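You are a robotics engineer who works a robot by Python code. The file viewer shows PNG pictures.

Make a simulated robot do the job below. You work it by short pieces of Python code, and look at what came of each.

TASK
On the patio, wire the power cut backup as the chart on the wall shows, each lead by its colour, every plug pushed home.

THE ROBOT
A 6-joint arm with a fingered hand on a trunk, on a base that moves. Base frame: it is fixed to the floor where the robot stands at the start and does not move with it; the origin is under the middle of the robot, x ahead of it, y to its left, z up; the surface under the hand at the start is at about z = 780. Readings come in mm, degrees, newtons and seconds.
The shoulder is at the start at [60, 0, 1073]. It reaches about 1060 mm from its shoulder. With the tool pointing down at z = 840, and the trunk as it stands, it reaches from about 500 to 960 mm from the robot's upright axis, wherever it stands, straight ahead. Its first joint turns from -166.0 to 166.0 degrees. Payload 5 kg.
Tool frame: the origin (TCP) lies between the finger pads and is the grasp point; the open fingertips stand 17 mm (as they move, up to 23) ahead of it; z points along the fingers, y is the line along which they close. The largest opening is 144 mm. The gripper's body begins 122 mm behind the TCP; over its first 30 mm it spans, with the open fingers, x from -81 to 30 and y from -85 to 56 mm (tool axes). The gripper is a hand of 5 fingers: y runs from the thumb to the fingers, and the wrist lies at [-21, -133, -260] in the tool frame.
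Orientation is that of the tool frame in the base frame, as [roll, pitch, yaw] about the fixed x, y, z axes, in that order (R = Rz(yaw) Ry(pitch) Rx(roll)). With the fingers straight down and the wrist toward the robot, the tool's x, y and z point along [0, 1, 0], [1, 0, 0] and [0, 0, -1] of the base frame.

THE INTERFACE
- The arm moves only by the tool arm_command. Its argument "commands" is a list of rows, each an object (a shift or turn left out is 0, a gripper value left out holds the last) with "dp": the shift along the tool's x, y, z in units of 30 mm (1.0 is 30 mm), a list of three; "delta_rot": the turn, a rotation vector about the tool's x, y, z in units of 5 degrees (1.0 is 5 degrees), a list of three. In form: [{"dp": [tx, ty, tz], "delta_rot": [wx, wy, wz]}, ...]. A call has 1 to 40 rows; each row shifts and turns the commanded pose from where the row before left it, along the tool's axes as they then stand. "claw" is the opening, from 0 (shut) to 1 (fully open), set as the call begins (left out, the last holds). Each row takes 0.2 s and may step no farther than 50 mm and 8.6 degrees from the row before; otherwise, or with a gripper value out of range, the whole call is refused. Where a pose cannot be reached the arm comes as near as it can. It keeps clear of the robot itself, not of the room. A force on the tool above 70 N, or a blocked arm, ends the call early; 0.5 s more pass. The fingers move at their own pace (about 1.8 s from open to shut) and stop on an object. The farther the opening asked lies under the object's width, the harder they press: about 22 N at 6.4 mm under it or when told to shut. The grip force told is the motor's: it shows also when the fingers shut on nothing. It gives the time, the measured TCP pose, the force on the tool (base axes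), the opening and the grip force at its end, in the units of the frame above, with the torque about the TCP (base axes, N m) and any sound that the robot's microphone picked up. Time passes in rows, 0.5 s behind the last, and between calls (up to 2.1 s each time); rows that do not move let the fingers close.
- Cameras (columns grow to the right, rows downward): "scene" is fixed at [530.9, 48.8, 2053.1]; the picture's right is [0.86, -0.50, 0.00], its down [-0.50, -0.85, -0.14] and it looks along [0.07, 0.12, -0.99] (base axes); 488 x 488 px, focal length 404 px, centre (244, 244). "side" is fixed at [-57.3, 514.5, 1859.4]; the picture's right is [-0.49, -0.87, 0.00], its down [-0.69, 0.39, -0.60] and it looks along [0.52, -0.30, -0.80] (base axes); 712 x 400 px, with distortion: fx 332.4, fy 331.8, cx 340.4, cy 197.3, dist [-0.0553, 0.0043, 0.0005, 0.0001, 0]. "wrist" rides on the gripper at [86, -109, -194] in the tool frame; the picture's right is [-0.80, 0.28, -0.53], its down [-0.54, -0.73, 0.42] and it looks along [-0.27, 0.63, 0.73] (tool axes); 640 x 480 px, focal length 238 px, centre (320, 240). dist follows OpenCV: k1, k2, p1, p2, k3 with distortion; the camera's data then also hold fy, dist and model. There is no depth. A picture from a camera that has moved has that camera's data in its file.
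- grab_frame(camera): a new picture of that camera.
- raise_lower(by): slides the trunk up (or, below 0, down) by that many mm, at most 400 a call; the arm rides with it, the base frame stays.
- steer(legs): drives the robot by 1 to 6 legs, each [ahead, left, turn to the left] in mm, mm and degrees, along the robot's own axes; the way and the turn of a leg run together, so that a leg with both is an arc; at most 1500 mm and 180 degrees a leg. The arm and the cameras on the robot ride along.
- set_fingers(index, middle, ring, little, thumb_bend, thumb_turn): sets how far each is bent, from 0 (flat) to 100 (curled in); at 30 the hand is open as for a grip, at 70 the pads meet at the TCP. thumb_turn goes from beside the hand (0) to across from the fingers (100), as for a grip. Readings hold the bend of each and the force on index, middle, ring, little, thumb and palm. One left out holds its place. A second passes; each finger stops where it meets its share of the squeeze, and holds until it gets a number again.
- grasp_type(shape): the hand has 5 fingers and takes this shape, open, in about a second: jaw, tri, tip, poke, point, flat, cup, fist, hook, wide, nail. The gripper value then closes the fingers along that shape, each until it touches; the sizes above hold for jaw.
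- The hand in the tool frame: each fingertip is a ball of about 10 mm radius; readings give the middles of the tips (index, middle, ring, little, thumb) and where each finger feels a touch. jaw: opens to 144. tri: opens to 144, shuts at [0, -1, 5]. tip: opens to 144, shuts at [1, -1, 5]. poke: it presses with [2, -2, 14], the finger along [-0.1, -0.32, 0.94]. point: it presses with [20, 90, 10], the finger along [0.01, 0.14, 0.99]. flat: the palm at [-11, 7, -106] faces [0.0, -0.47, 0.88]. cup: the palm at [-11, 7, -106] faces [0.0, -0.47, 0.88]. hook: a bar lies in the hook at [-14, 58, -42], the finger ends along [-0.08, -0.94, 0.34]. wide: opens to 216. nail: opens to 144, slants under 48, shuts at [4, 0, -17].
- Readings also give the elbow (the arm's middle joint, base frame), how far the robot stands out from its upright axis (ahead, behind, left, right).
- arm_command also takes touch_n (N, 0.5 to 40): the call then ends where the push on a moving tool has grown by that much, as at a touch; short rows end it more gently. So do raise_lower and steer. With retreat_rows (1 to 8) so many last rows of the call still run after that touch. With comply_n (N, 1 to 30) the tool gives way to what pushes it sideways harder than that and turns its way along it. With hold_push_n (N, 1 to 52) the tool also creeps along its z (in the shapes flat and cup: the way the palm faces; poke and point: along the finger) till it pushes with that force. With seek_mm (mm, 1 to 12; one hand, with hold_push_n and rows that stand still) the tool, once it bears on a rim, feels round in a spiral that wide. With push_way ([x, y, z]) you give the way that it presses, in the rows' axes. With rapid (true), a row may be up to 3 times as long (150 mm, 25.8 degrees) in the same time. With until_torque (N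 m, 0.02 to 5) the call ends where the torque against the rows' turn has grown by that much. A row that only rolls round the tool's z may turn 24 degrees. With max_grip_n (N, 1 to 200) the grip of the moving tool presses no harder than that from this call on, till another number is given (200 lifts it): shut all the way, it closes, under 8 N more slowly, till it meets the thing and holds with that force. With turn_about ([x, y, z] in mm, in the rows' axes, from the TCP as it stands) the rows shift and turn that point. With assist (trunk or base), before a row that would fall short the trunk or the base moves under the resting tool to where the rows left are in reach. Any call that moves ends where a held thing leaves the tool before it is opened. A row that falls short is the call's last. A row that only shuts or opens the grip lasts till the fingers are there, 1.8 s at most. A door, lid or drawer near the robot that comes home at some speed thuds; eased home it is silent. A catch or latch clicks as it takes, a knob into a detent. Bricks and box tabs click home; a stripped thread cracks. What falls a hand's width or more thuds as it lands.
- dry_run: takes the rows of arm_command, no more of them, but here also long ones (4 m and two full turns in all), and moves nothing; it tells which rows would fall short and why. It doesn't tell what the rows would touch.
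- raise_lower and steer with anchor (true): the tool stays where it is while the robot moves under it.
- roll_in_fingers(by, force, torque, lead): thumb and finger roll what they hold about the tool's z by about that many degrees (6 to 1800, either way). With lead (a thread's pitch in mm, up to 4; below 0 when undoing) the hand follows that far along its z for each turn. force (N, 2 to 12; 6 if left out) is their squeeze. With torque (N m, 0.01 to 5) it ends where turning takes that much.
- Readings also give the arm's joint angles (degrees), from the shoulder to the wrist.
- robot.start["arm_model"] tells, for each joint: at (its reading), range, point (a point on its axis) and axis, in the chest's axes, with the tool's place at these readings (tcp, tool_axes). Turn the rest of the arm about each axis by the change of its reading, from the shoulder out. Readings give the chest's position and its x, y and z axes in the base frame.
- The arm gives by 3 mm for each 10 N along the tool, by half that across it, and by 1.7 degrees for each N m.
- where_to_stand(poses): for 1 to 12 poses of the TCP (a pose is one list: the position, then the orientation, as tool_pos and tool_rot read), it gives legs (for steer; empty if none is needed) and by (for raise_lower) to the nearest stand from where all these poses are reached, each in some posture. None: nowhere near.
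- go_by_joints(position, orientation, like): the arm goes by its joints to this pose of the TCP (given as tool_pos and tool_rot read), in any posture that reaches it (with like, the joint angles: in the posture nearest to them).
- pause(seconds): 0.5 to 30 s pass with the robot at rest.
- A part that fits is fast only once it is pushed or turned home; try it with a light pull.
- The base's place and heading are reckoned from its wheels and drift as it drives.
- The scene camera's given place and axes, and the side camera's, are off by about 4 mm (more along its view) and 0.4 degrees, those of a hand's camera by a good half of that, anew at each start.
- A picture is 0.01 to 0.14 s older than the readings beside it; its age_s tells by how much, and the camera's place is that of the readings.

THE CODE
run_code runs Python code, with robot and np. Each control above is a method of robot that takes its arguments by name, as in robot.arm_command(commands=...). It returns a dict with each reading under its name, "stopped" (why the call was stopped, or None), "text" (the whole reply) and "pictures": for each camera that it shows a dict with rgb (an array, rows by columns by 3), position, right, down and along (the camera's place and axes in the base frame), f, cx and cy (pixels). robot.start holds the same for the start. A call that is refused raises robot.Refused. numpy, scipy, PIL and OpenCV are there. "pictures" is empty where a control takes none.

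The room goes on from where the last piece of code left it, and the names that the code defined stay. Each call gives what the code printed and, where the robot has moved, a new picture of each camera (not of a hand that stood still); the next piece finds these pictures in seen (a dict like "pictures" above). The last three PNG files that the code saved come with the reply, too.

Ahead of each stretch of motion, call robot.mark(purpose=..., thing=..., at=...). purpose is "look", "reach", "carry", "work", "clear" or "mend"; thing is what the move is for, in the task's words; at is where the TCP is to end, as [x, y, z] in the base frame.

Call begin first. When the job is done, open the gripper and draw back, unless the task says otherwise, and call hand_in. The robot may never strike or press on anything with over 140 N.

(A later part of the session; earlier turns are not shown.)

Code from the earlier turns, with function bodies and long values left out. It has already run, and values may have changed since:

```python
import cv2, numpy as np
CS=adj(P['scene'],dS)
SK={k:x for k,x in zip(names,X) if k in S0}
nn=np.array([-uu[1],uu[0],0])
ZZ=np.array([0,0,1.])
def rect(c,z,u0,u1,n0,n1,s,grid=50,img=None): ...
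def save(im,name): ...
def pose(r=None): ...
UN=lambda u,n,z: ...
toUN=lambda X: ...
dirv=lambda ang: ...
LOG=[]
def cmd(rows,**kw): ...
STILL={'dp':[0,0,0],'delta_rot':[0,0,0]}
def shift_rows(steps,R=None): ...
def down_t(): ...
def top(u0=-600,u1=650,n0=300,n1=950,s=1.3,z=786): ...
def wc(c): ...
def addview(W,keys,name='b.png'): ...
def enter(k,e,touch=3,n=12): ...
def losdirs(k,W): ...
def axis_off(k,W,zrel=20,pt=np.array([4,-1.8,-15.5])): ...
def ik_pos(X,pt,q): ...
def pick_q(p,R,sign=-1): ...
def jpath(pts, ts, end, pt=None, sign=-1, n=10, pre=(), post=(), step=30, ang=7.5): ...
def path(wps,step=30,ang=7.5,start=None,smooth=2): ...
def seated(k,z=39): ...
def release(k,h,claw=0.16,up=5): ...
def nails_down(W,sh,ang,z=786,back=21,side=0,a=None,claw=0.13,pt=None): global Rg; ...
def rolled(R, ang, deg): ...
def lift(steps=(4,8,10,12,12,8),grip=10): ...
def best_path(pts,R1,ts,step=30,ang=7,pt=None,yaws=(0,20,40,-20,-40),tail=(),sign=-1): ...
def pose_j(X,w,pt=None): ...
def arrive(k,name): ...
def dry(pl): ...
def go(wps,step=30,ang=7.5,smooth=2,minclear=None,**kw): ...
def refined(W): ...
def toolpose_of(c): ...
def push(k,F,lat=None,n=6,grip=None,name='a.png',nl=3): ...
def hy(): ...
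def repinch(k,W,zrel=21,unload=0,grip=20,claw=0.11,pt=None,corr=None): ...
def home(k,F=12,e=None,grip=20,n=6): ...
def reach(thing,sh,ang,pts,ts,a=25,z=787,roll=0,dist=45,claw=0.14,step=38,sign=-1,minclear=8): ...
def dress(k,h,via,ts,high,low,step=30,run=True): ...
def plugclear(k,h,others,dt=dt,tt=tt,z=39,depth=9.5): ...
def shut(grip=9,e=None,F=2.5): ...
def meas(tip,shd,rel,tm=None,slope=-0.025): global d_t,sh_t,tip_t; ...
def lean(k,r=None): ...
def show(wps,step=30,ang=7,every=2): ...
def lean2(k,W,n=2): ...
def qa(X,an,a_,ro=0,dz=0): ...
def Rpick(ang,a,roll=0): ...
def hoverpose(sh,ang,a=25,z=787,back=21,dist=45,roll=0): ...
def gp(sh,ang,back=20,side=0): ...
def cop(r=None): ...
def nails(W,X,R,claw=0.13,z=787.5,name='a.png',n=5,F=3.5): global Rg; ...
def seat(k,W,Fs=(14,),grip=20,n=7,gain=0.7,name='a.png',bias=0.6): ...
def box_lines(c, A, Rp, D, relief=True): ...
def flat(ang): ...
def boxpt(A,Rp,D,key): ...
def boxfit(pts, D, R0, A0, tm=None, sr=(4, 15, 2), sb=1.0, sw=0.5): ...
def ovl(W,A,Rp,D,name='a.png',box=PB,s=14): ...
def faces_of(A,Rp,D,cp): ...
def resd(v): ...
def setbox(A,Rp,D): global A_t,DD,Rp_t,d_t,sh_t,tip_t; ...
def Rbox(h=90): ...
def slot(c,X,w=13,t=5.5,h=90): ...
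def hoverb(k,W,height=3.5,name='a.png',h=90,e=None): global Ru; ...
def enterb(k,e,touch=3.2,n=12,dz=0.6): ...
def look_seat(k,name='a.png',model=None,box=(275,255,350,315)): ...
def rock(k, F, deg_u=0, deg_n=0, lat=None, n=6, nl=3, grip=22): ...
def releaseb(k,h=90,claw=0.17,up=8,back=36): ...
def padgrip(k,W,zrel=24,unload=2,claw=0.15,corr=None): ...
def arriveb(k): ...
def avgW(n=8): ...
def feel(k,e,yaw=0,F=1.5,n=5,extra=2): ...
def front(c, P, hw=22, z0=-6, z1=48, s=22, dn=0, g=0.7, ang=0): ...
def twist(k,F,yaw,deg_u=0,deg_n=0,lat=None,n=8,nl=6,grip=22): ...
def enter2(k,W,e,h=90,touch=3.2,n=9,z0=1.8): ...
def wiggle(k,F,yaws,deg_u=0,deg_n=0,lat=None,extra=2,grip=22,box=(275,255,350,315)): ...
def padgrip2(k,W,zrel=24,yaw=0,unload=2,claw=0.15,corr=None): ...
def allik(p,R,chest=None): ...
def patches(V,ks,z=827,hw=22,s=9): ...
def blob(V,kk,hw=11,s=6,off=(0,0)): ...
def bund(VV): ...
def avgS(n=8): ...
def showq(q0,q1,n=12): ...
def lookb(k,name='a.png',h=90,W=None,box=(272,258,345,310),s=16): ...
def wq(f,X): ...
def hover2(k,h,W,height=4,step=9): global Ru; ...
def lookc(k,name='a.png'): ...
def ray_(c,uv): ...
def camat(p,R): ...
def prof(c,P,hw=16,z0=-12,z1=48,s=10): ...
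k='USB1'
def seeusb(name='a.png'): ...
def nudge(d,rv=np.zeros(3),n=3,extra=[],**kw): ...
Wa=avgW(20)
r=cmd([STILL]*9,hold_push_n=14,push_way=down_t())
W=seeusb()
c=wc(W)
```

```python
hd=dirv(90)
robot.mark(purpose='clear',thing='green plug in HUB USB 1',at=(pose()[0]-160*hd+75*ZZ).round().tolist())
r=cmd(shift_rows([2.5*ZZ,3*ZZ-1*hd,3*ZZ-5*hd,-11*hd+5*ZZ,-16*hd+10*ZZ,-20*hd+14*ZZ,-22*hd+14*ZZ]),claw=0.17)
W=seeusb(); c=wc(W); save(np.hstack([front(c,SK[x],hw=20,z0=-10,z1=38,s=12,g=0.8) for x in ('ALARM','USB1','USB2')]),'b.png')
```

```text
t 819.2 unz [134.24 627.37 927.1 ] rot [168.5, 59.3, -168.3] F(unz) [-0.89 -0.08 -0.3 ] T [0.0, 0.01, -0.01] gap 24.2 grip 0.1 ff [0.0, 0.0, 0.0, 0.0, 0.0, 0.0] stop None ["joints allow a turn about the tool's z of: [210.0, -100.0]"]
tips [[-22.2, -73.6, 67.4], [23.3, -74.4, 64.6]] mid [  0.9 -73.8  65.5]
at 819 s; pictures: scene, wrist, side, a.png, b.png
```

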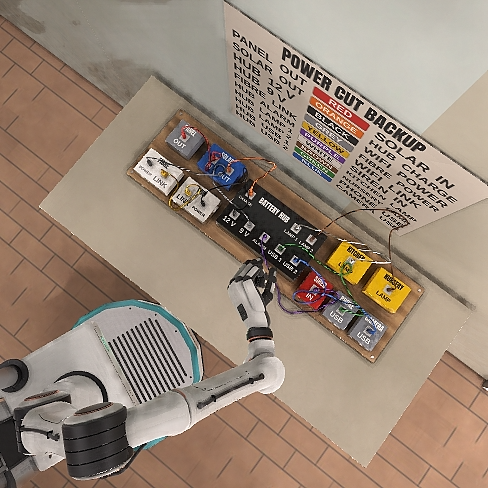

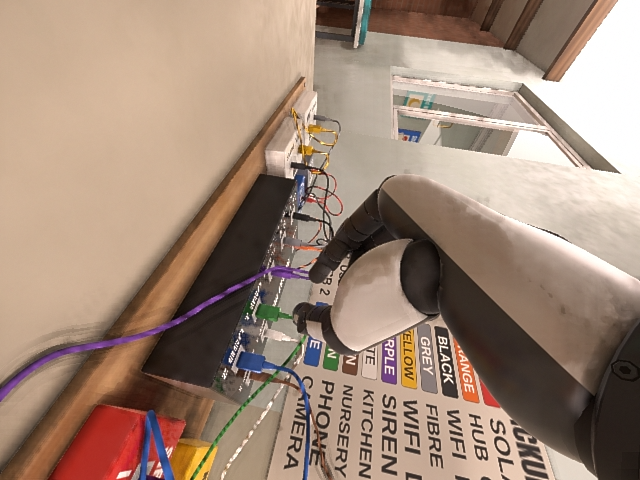

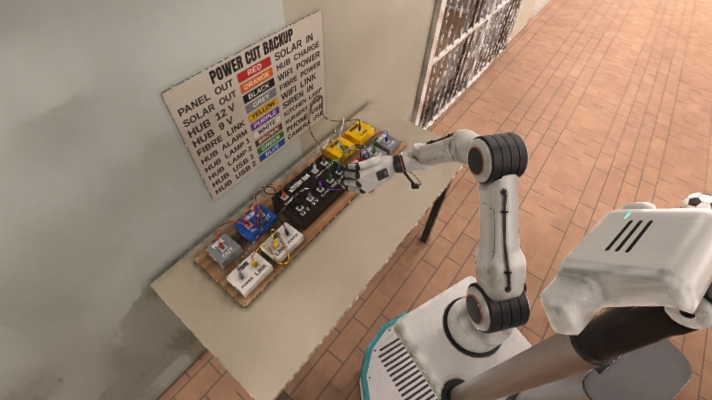

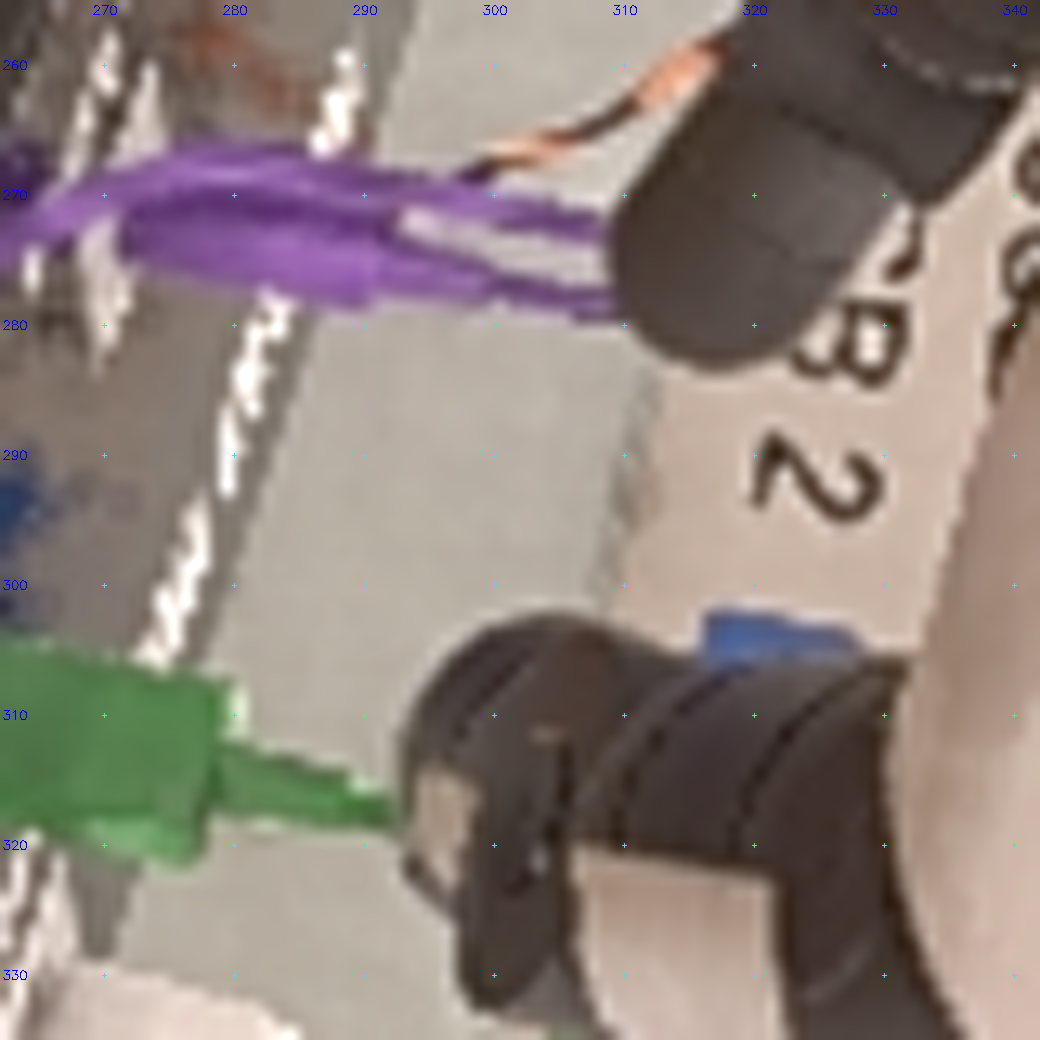

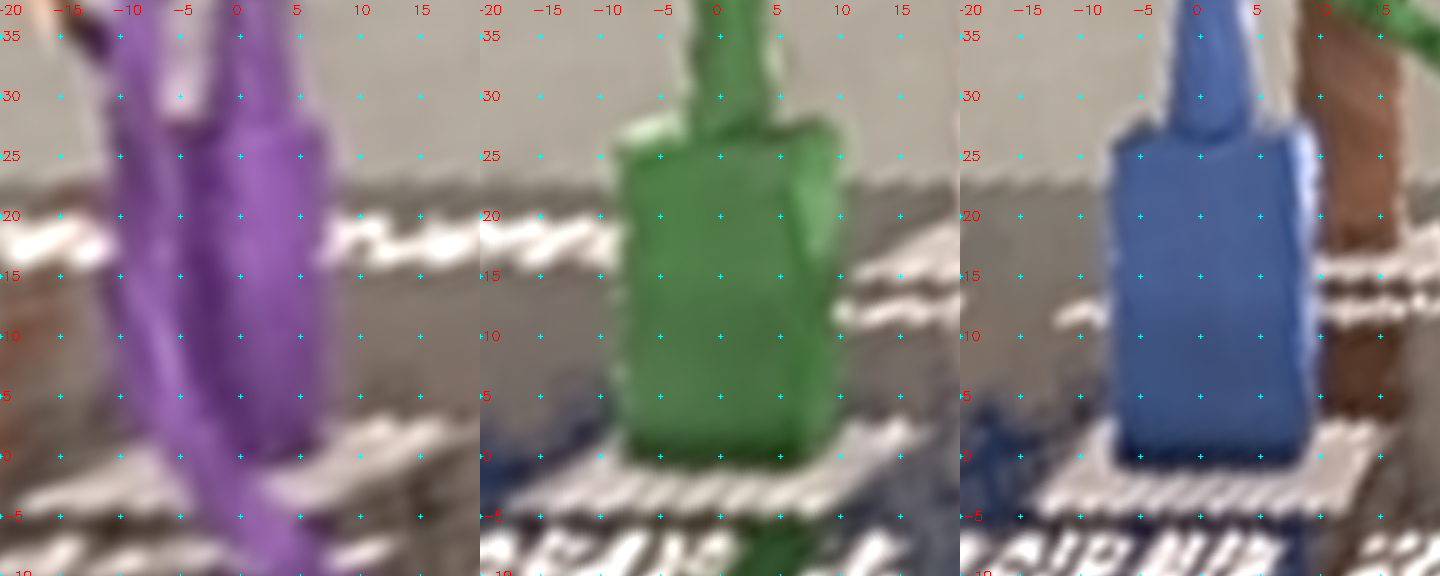

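```python
r=cmd(shift_rows([-28*nn+10*ZZ,-30*nn+10*ZZ,-27*nn+6*ZZ])+[STILL]*3, claw=1.0)
try:
    print(r['text'][:1500])
except Exception as e:
    print(e, r)
save(top(),'a.png')
```

```text
t 820.7 unz [135.5  540.35 951.7 ] rot [168.0, 59.3, -168.4] F(unz) [ 0.2 -0.3  0.1] T [0.02, 0.01, 0.0] gap 137.1 grip 0.1 ff [0.0, 0.0, 0.0, 0.0, 0.1, 0.0] stop None ['mean force: [-0.7, -0.18, 0.28]', "joints allow a turn about the tool's z of: [110.0, -110.0]"]
t: 820.7
tool_pos: [552.2, 73.6, 951.7]
tool_rot: [168.0, 59.3, -168.4]
force: [-0.2, -0.3, 0.1]
mean force: [-0.7, -0.18, 0.28]
ft_torque: [0.02, 0.01, 0.0]
finger_gap: 137.1
grasp_force: 0.1
shape: tip
bend: [30.0, 93.0, 95.0, 96.0, 34.0, 98.0]
finger forces: [0.0, 0.0, 0.0, 0.0, 0.1, 0.0]
fingertips: [[-0.5, 80.6, 3.8], [-12.6, -5.6, -67.3], [-35.0, -10.5, -77.8], [-50.2, -10.7, -88.1], [-0.2, -82.3, 3.0]]
joint angles: [25.3, 22.8, 0.0, 119.4, -76.3, -89.2, -0.2]
elbow: [152.4, -17.0, 1382.3]
joints allow a turn about the tool's z of: [110.0, -110.0]
trunk travel left (down, up): [-482.0, 108.0]
robot x, y, heading: [-59.7, 50.6, -0.0]
stands out: [665.0, 319.0, 319.0, 319.0]
chest position: [-62.1, 52.4, 1075.2]
chest axes: [[1.0, -0.0044, -0.0005], [0.0044, 1.0, 0.0], [0.0005, 0.0, 1.0]]
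at 821 s; pictures: scene, wrist, side, a.png
```

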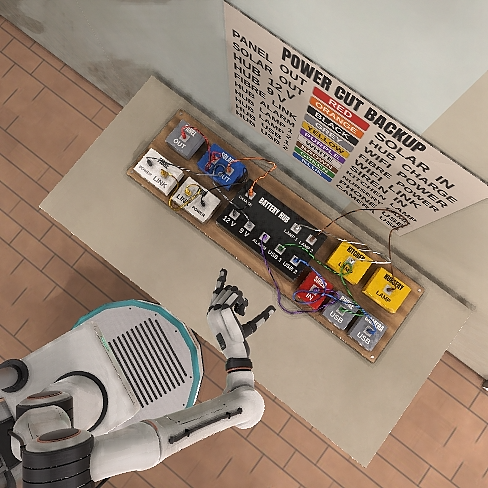

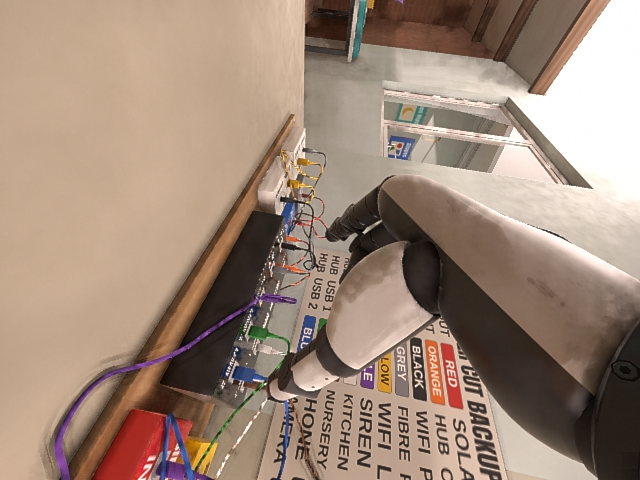

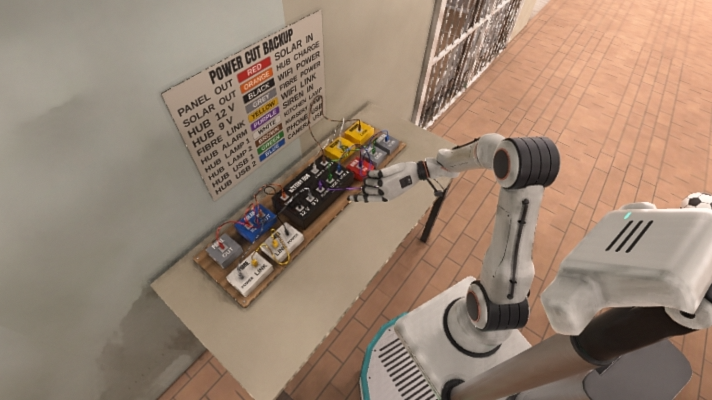

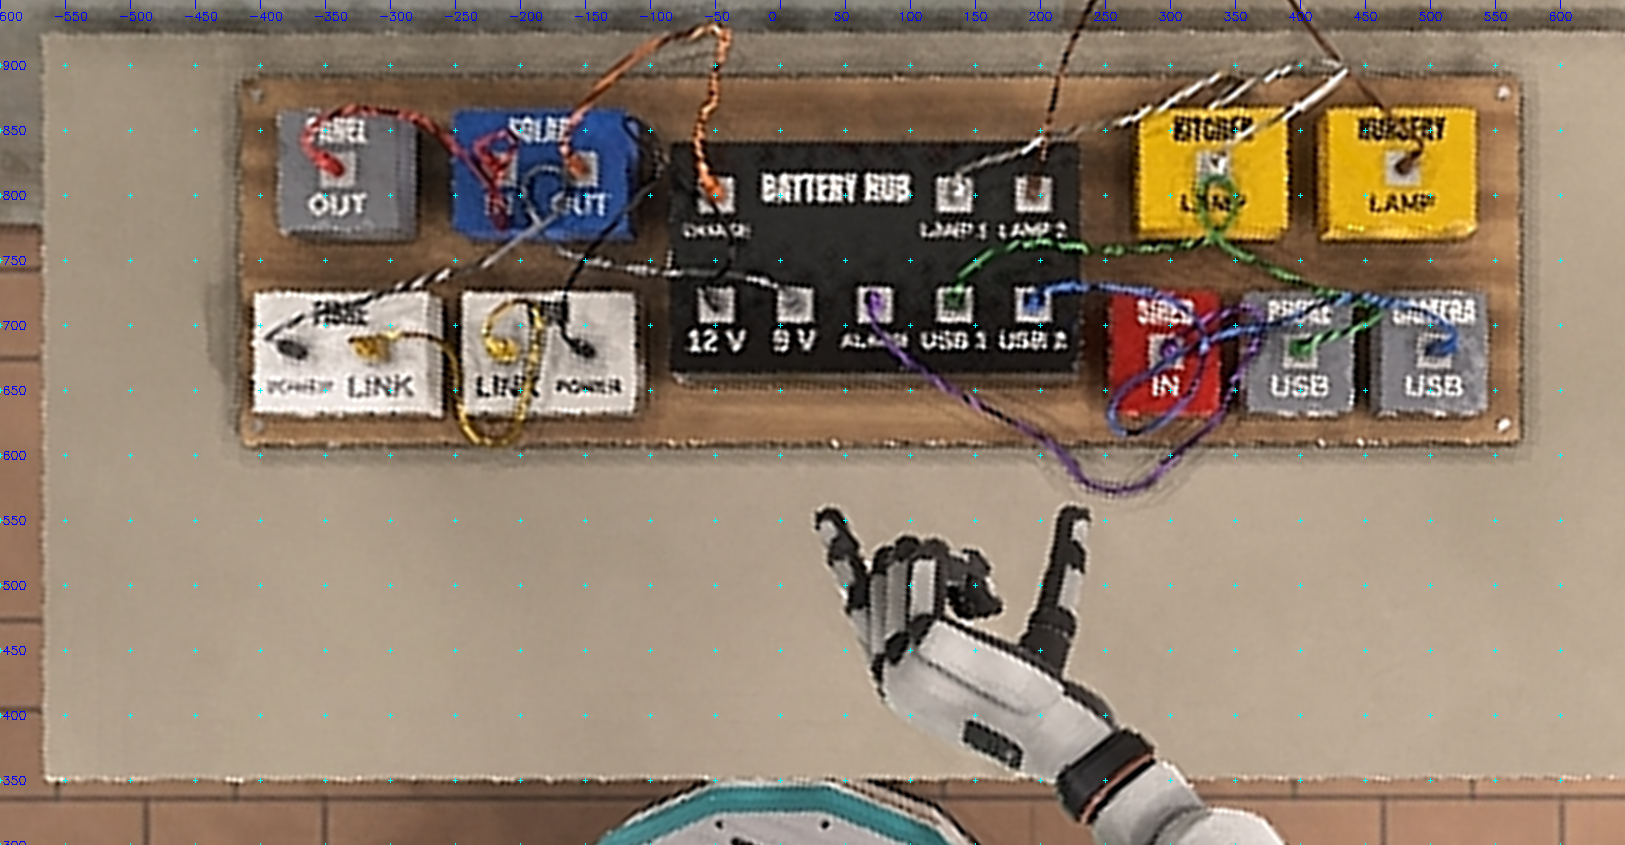

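```python
from PIL import Image
w=seen['wrist']['rgb']
im=Image.fromarray(w[110:480,170:400]).rotate(90,expand=True)
im=im.resize((im.width*4,im.height*4),Image.LANCZOS); im.save('a.png')
s=seen['side']['rgb']
im=Image.fromarray(s[0:320,150:420]); im=im.resize((im.width*4,im.height*4),Image.LANCZOS); im.save('b.png')
```

```text
at 821 s; pictures: a.png, b.png
```

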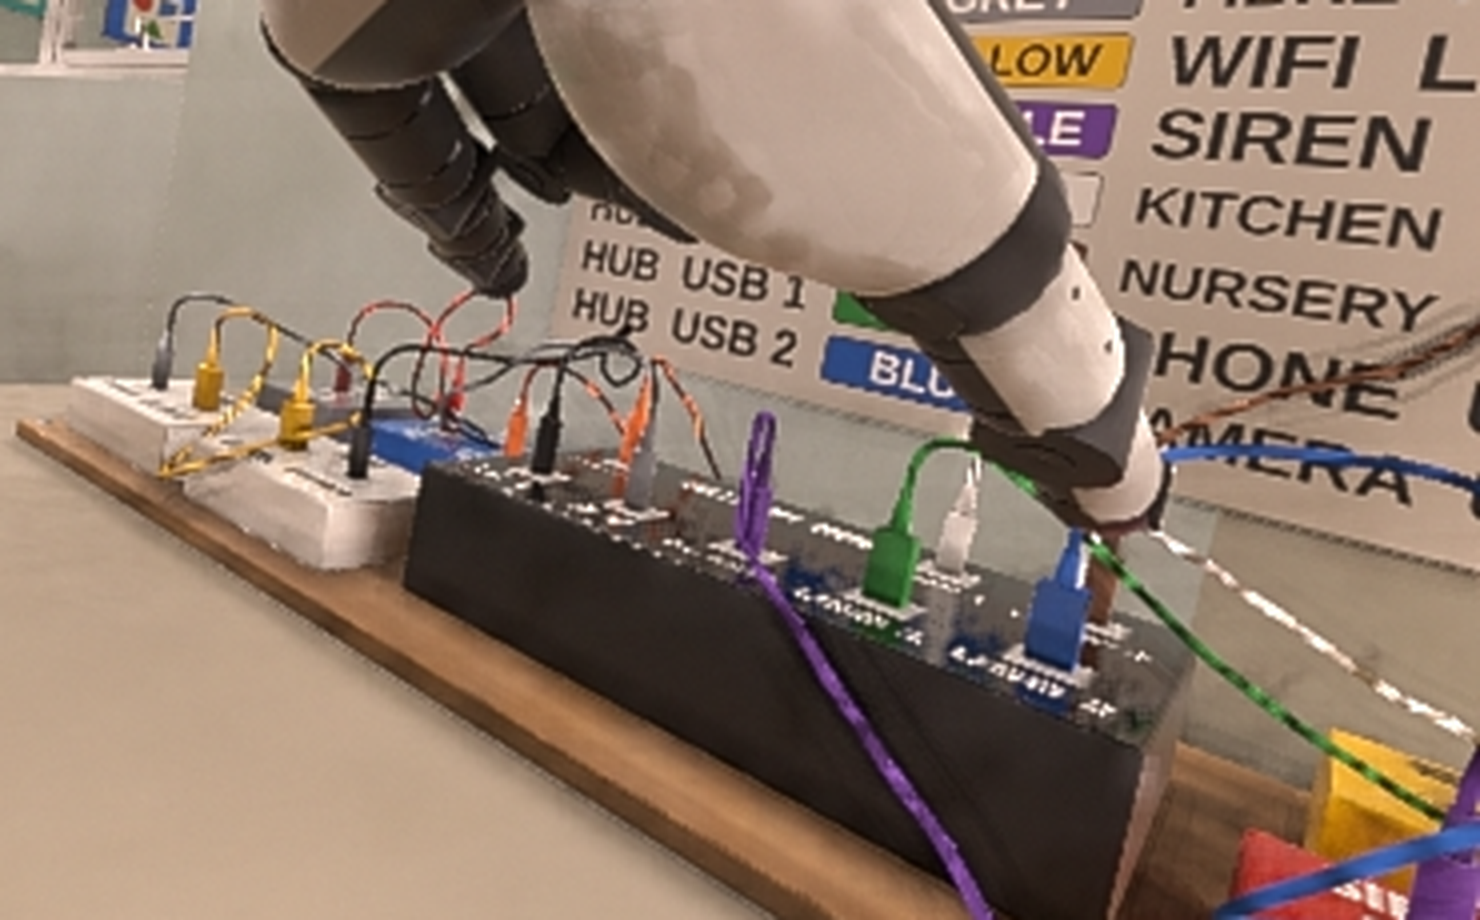

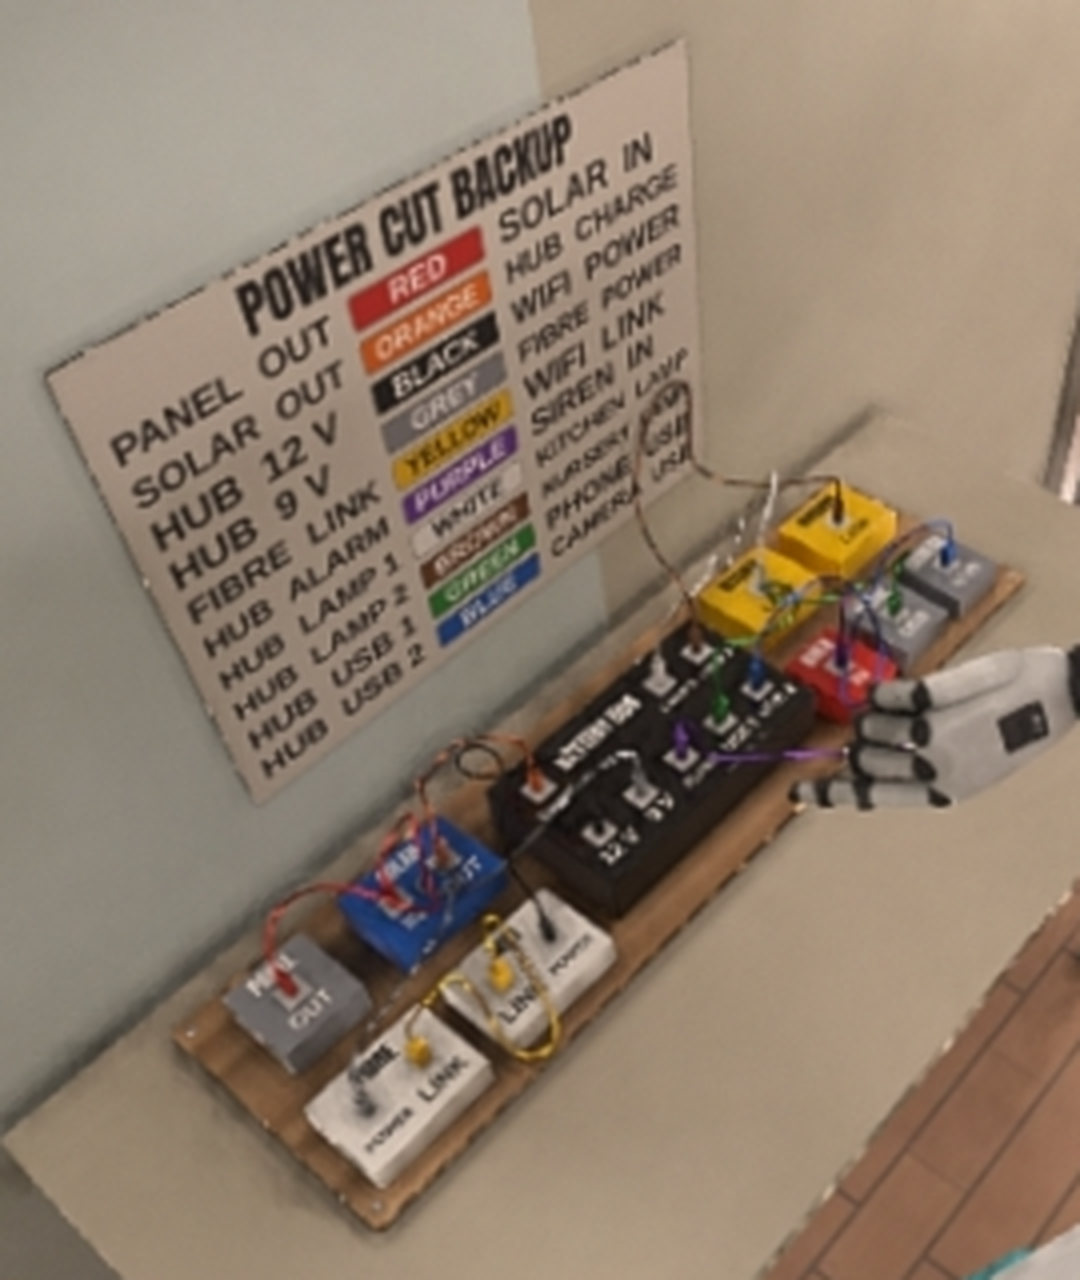

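Request:
hand_in()

```text
Handed in.
```

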